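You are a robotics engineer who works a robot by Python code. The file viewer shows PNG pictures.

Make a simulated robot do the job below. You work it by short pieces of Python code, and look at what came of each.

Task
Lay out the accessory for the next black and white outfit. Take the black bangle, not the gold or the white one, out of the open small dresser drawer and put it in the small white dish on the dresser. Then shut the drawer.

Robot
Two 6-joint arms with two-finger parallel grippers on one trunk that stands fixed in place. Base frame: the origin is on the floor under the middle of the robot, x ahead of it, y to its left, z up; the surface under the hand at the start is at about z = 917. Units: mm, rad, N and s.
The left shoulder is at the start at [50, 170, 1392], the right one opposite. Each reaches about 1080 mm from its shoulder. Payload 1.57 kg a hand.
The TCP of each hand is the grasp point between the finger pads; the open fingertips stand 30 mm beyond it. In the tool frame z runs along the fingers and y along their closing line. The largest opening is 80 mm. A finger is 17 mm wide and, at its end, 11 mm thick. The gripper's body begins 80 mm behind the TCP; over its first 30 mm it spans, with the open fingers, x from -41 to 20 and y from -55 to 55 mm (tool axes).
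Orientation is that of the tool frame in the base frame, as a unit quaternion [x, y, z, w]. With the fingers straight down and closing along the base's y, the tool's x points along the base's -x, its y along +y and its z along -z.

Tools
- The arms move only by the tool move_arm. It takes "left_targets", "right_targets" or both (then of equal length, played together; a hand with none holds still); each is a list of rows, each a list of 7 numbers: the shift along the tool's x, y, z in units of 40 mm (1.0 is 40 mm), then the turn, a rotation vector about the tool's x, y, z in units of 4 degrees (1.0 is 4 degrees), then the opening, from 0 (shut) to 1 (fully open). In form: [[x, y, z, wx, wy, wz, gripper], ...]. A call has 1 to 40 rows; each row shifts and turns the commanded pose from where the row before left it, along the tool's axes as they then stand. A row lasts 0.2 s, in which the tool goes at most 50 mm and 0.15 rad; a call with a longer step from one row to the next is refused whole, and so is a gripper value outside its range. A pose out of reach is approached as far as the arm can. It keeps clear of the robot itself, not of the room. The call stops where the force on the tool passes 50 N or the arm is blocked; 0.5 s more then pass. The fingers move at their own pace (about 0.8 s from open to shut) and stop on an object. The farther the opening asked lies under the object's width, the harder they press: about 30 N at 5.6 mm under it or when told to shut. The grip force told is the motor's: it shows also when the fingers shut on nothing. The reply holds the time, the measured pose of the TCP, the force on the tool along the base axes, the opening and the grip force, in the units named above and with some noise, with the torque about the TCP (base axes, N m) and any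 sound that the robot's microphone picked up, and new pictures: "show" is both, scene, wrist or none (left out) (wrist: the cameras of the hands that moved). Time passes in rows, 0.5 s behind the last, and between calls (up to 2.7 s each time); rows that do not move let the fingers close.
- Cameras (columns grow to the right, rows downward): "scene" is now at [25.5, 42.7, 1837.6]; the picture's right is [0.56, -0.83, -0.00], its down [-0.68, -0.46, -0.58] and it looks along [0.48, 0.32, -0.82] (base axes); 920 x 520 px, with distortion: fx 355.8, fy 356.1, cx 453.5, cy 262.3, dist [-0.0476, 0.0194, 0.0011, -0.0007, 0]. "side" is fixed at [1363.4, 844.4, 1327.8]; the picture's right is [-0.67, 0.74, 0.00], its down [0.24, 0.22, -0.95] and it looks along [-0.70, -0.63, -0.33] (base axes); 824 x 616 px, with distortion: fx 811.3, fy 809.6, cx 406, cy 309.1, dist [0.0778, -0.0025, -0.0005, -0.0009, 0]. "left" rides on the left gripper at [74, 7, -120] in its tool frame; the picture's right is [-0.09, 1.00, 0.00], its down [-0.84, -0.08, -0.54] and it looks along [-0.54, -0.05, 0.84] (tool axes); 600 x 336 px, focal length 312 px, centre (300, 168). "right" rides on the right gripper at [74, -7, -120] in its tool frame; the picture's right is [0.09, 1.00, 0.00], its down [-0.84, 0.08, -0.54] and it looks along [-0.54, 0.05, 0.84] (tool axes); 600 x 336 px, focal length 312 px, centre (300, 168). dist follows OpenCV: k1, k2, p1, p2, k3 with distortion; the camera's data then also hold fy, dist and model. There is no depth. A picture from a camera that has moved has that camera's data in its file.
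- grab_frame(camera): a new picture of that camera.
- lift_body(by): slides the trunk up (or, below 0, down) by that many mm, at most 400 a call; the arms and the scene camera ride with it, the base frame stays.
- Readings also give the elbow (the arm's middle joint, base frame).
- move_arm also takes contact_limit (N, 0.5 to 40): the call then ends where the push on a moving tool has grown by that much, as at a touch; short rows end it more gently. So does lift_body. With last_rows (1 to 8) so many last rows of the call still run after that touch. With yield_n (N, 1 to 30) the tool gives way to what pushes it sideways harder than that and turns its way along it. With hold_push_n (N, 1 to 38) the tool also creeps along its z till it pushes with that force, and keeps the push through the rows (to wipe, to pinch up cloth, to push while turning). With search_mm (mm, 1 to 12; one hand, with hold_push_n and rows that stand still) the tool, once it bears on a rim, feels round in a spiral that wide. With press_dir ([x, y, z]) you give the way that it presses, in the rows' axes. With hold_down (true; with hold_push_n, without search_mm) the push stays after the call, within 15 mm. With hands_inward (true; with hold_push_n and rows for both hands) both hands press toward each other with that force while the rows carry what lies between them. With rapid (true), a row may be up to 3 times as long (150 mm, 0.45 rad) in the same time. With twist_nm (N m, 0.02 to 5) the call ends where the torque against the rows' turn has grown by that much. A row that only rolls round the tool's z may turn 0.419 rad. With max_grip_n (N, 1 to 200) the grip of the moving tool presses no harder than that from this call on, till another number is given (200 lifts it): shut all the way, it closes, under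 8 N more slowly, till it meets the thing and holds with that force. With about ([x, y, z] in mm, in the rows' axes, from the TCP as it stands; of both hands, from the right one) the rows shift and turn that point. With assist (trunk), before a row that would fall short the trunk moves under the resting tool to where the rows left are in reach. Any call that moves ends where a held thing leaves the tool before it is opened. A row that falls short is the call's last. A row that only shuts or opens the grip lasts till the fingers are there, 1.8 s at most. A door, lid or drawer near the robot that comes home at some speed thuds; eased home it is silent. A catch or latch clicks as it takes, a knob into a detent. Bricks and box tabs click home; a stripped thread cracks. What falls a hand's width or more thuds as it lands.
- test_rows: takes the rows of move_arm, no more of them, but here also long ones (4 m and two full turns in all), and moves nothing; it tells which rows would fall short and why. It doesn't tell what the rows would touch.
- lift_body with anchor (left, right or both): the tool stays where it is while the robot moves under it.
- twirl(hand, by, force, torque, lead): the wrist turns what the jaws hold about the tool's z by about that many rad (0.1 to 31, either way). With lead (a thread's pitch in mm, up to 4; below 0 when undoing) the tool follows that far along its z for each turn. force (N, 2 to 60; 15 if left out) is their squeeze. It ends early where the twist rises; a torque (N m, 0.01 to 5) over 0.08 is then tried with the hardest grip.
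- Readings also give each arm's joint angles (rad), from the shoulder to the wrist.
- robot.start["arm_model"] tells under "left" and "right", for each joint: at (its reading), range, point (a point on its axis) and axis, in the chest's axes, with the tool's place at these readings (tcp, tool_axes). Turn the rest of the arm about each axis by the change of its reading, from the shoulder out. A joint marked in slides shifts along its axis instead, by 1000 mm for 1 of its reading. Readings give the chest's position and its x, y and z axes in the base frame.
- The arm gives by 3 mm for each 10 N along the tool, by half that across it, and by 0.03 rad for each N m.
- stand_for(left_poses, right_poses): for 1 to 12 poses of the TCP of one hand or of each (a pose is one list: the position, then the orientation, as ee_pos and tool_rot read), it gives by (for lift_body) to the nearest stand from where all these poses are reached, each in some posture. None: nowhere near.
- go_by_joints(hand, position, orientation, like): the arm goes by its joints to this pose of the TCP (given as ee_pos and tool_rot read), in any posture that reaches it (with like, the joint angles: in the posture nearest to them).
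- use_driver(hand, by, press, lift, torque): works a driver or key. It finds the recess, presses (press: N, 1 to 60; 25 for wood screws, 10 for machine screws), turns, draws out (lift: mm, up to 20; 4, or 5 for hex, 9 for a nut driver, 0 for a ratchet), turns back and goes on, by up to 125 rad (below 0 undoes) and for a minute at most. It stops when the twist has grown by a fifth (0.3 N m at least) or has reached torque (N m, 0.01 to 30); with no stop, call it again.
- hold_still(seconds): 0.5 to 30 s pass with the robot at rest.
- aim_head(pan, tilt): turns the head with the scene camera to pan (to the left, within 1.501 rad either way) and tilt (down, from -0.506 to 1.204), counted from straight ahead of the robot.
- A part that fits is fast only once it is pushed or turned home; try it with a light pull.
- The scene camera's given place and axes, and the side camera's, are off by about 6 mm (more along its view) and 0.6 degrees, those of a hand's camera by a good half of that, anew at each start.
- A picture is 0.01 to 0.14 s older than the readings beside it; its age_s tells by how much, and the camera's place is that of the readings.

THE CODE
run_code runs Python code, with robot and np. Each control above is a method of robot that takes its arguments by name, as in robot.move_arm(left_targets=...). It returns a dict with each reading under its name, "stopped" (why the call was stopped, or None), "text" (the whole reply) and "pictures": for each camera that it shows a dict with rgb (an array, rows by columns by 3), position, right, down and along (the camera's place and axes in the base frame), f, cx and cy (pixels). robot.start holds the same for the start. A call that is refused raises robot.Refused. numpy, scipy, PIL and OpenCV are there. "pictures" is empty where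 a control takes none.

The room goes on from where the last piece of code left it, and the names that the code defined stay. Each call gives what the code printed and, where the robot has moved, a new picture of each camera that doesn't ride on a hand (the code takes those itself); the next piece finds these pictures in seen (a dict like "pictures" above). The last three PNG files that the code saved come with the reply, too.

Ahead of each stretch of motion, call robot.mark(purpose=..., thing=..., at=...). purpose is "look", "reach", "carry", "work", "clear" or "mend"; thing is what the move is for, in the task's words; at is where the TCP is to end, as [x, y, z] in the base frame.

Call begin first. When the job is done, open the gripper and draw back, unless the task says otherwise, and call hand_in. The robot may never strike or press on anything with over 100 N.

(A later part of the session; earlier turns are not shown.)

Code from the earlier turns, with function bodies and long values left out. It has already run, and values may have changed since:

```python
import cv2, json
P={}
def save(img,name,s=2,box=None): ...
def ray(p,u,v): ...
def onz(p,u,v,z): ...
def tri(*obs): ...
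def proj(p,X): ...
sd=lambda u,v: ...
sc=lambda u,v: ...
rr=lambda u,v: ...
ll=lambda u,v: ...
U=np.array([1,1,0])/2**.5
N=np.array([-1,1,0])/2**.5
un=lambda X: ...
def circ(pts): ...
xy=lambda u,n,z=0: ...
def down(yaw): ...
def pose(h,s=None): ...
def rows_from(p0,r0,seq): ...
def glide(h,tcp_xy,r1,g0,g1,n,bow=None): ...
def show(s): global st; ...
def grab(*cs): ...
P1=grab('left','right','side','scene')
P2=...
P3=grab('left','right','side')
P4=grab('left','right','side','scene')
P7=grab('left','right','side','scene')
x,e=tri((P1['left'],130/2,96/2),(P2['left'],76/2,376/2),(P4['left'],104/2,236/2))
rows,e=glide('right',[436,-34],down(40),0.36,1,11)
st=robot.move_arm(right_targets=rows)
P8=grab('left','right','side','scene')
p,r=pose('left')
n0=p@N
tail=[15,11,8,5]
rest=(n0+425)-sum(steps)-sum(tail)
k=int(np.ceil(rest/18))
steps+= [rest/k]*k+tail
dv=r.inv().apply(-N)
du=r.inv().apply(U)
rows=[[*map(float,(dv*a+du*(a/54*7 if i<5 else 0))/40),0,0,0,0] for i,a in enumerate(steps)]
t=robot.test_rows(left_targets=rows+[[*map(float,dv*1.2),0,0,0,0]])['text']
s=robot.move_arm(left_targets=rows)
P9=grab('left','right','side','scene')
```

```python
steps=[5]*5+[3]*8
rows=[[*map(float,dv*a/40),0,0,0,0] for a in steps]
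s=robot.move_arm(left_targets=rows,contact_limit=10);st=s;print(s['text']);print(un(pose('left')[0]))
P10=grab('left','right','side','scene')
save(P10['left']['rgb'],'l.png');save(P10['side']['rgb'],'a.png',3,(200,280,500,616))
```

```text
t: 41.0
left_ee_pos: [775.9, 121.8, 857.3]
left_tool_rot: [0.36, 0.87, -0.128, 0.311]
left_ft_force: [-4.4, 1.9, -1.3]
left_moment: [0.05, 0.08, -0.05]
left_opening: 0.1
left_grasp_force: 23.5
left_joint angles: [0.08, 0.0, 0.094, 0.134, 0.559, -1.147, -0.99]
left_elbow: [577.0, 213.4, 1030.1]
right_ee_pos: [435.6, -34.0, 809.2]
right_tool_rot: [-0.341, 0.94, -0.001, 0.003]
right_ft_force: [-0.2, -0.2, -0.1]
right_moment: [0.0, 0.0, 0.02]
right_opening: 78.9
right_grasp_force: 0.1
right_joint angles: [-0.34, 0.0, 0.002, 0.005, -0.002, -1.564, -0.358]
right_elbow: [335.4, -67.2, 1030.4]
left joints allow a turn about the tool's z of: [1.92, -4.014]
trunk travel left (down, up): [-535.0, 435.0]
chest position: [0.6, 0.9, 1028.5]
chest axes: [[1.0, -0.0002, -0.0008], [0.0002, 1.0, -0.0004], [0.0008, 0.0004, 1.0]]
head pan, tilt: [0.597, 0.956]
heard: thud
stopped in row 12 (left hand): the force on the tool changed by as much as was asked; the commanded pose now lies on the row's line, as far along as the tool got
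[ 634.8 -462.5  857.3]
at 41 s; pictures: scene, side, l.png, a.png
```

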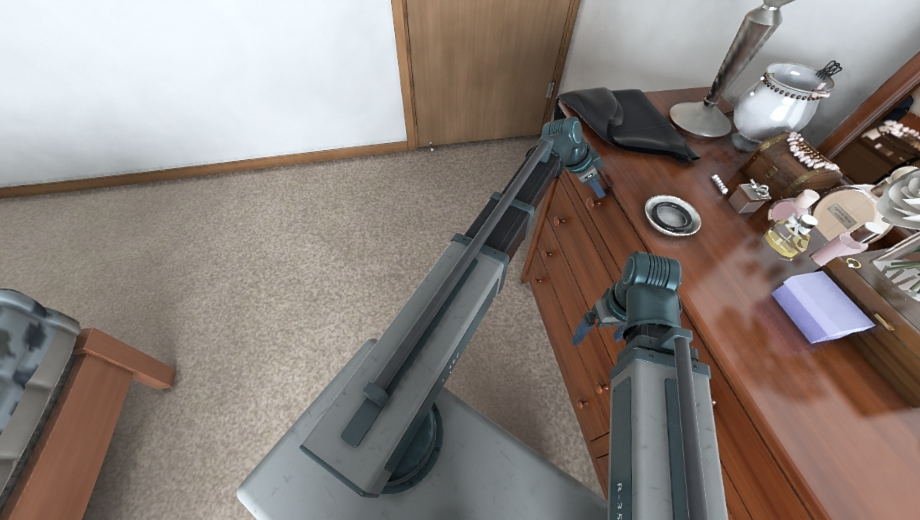

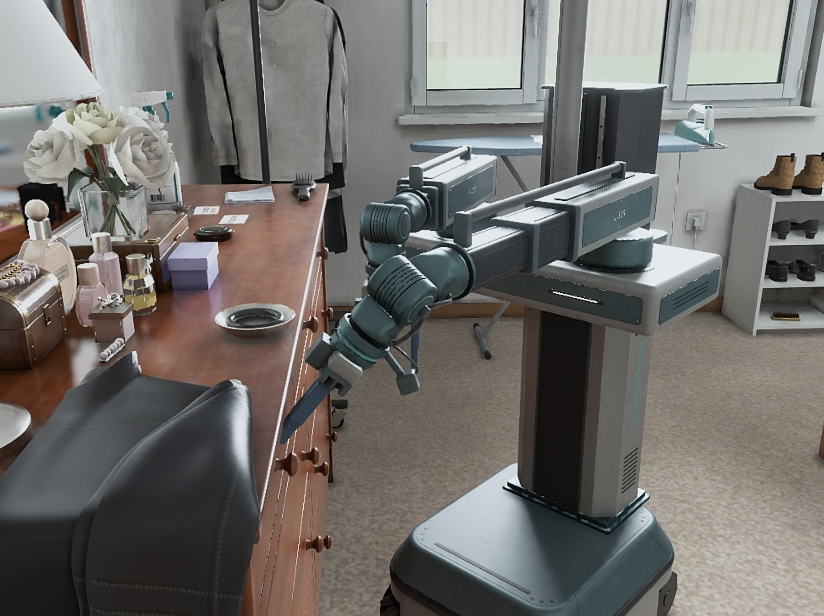

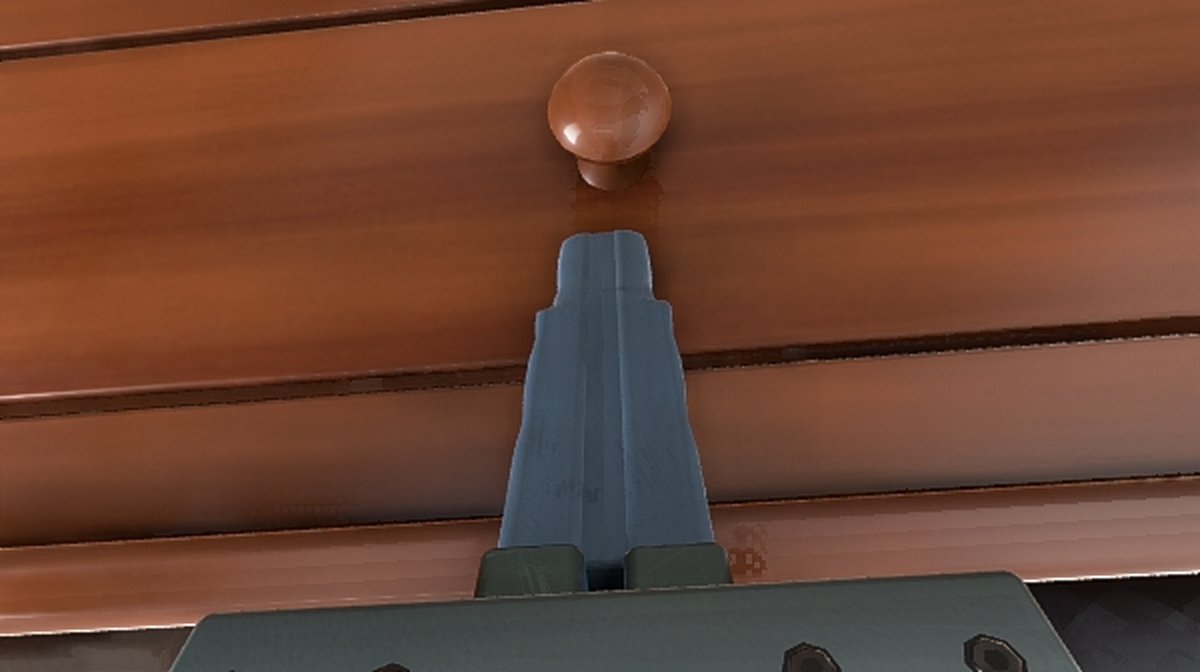

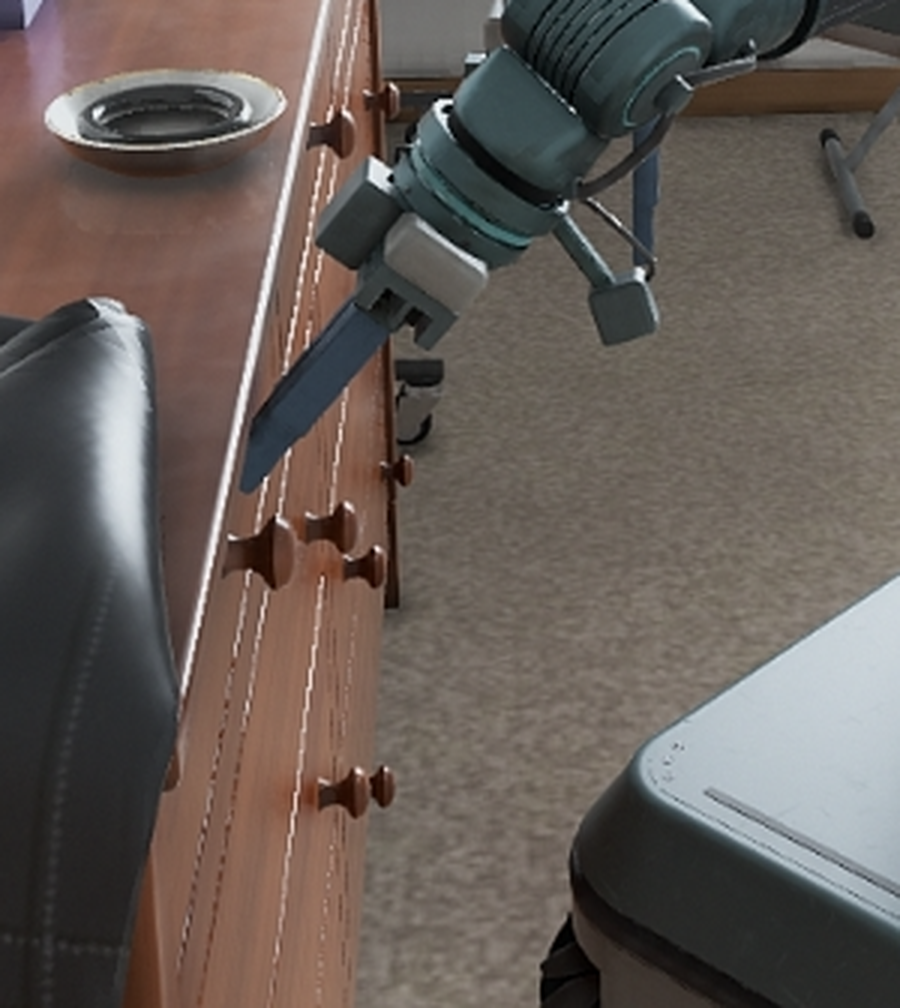

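```python
steps=[6,16,26,30,30,24,13,5];gs=[0,0,0.3,0.6,0.9,1,1,1]
rows=[[*map(float,-dv*a/40),0,0,0,g] for a,g in zip(steps,gs)]
robot.mark(purpose='clear',thing='small dresser drawer',at=[float(round(x)) for x in xy(636,-313,859)])
s=robot.move_arm(left_targets=rows);show(s)
P11=grab('left','right','side','scene')
save(P11['left']['rgb'],'l.png')
def diff(a,b):
    a=cv2.GaussianBlur(a.astype(np.float32),(3,3),0);b=cv2.GaussianBlur(b.astype(np.float32),(3,3),0)
    return np.clip(np.abs(a-b)*4,0,255)
save(diff(P11['side']['rgb'],P['side']['rgb']),'d1.png',1);save(diff(P11['scene']['rgb'],P8['scene']['rgb']),'d2.png',1)
```

```text
stopped None
t 43.4
left_ee_pos [670.2, 228.4, 858.9]
left_tool_rot [0.36, 0.868, -0.13, 0.316]
left_ft_force [0.1, 0.0, 0.4]
left_opening 80.0
right_ee_pos [435.6, -34.0, 809.1]
right_tool_rot [-0.341, 0.94, 0.0, 0.003]
right_ft_force [0.1, -0.1, 0.6]
right_opening 78.9
right_grasp_force 0.1
chest position [0.7, 0.9, 1028.5]
left_joint angles [0.293, 0.0, 0.051, 0.093, 0.635, -1.26, -1.183]
right_joint angles [-0.339, 0.0, 0.002, 0.005, -0.002, -1.564, -0.358]
at 43 s; pictures: scene, side, l.png, d1.png, d2.png
```

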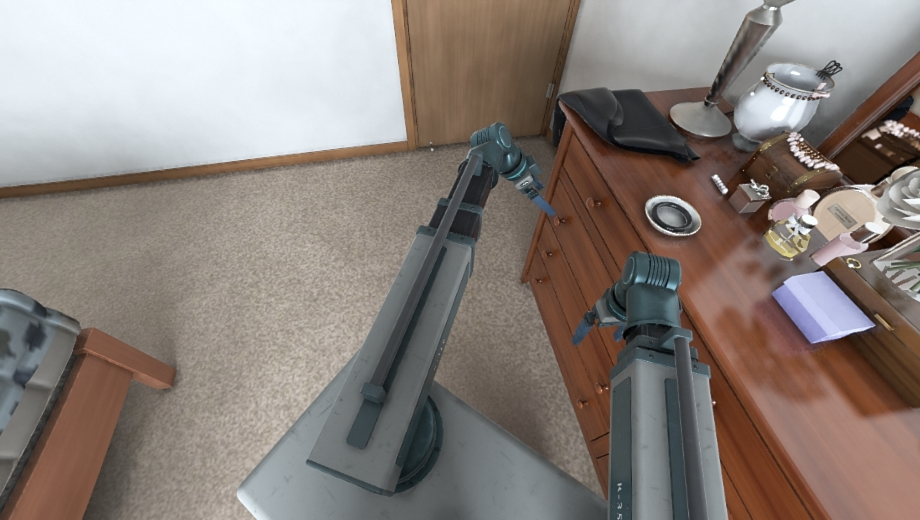

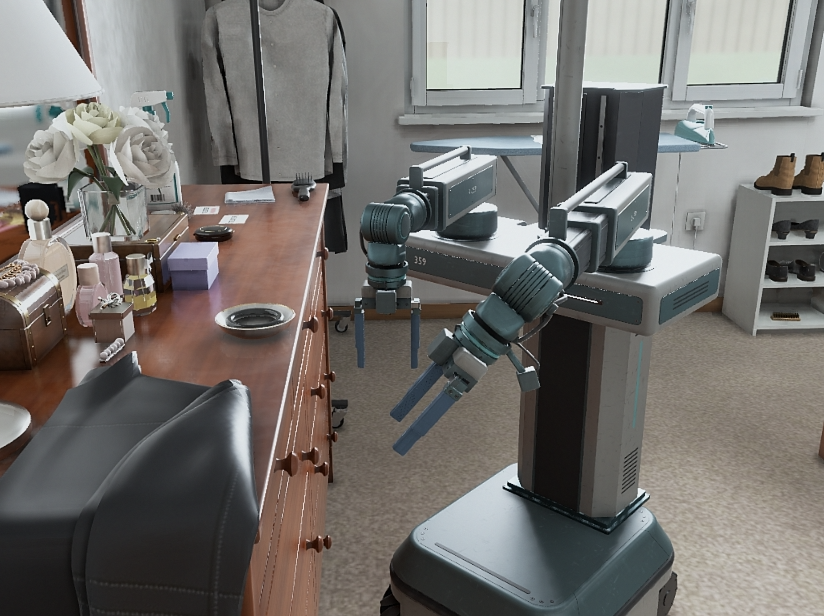

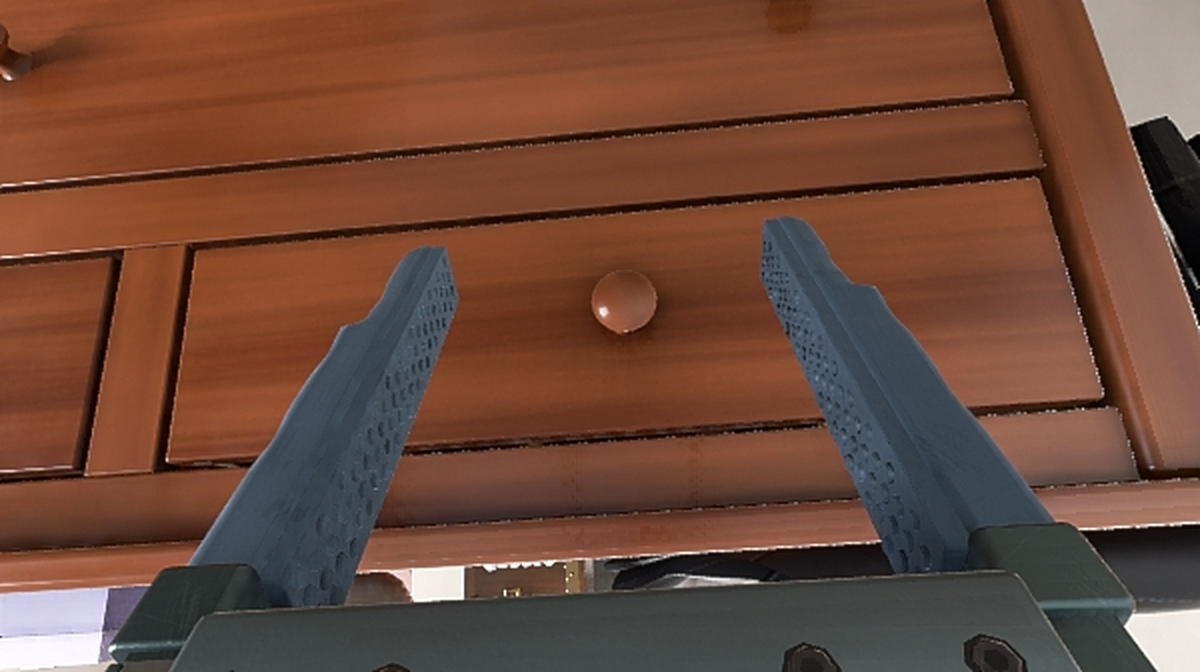

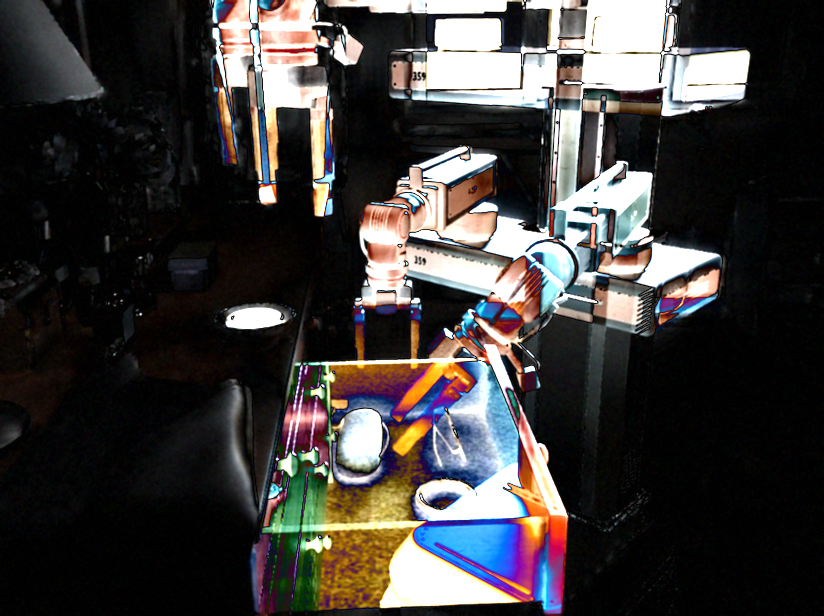

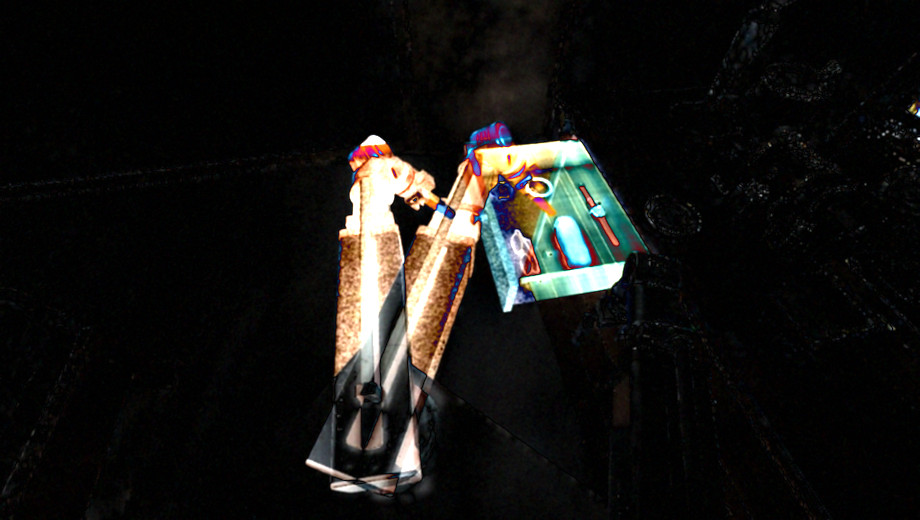

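Request:
hand_in()

```text
Handed in.
```

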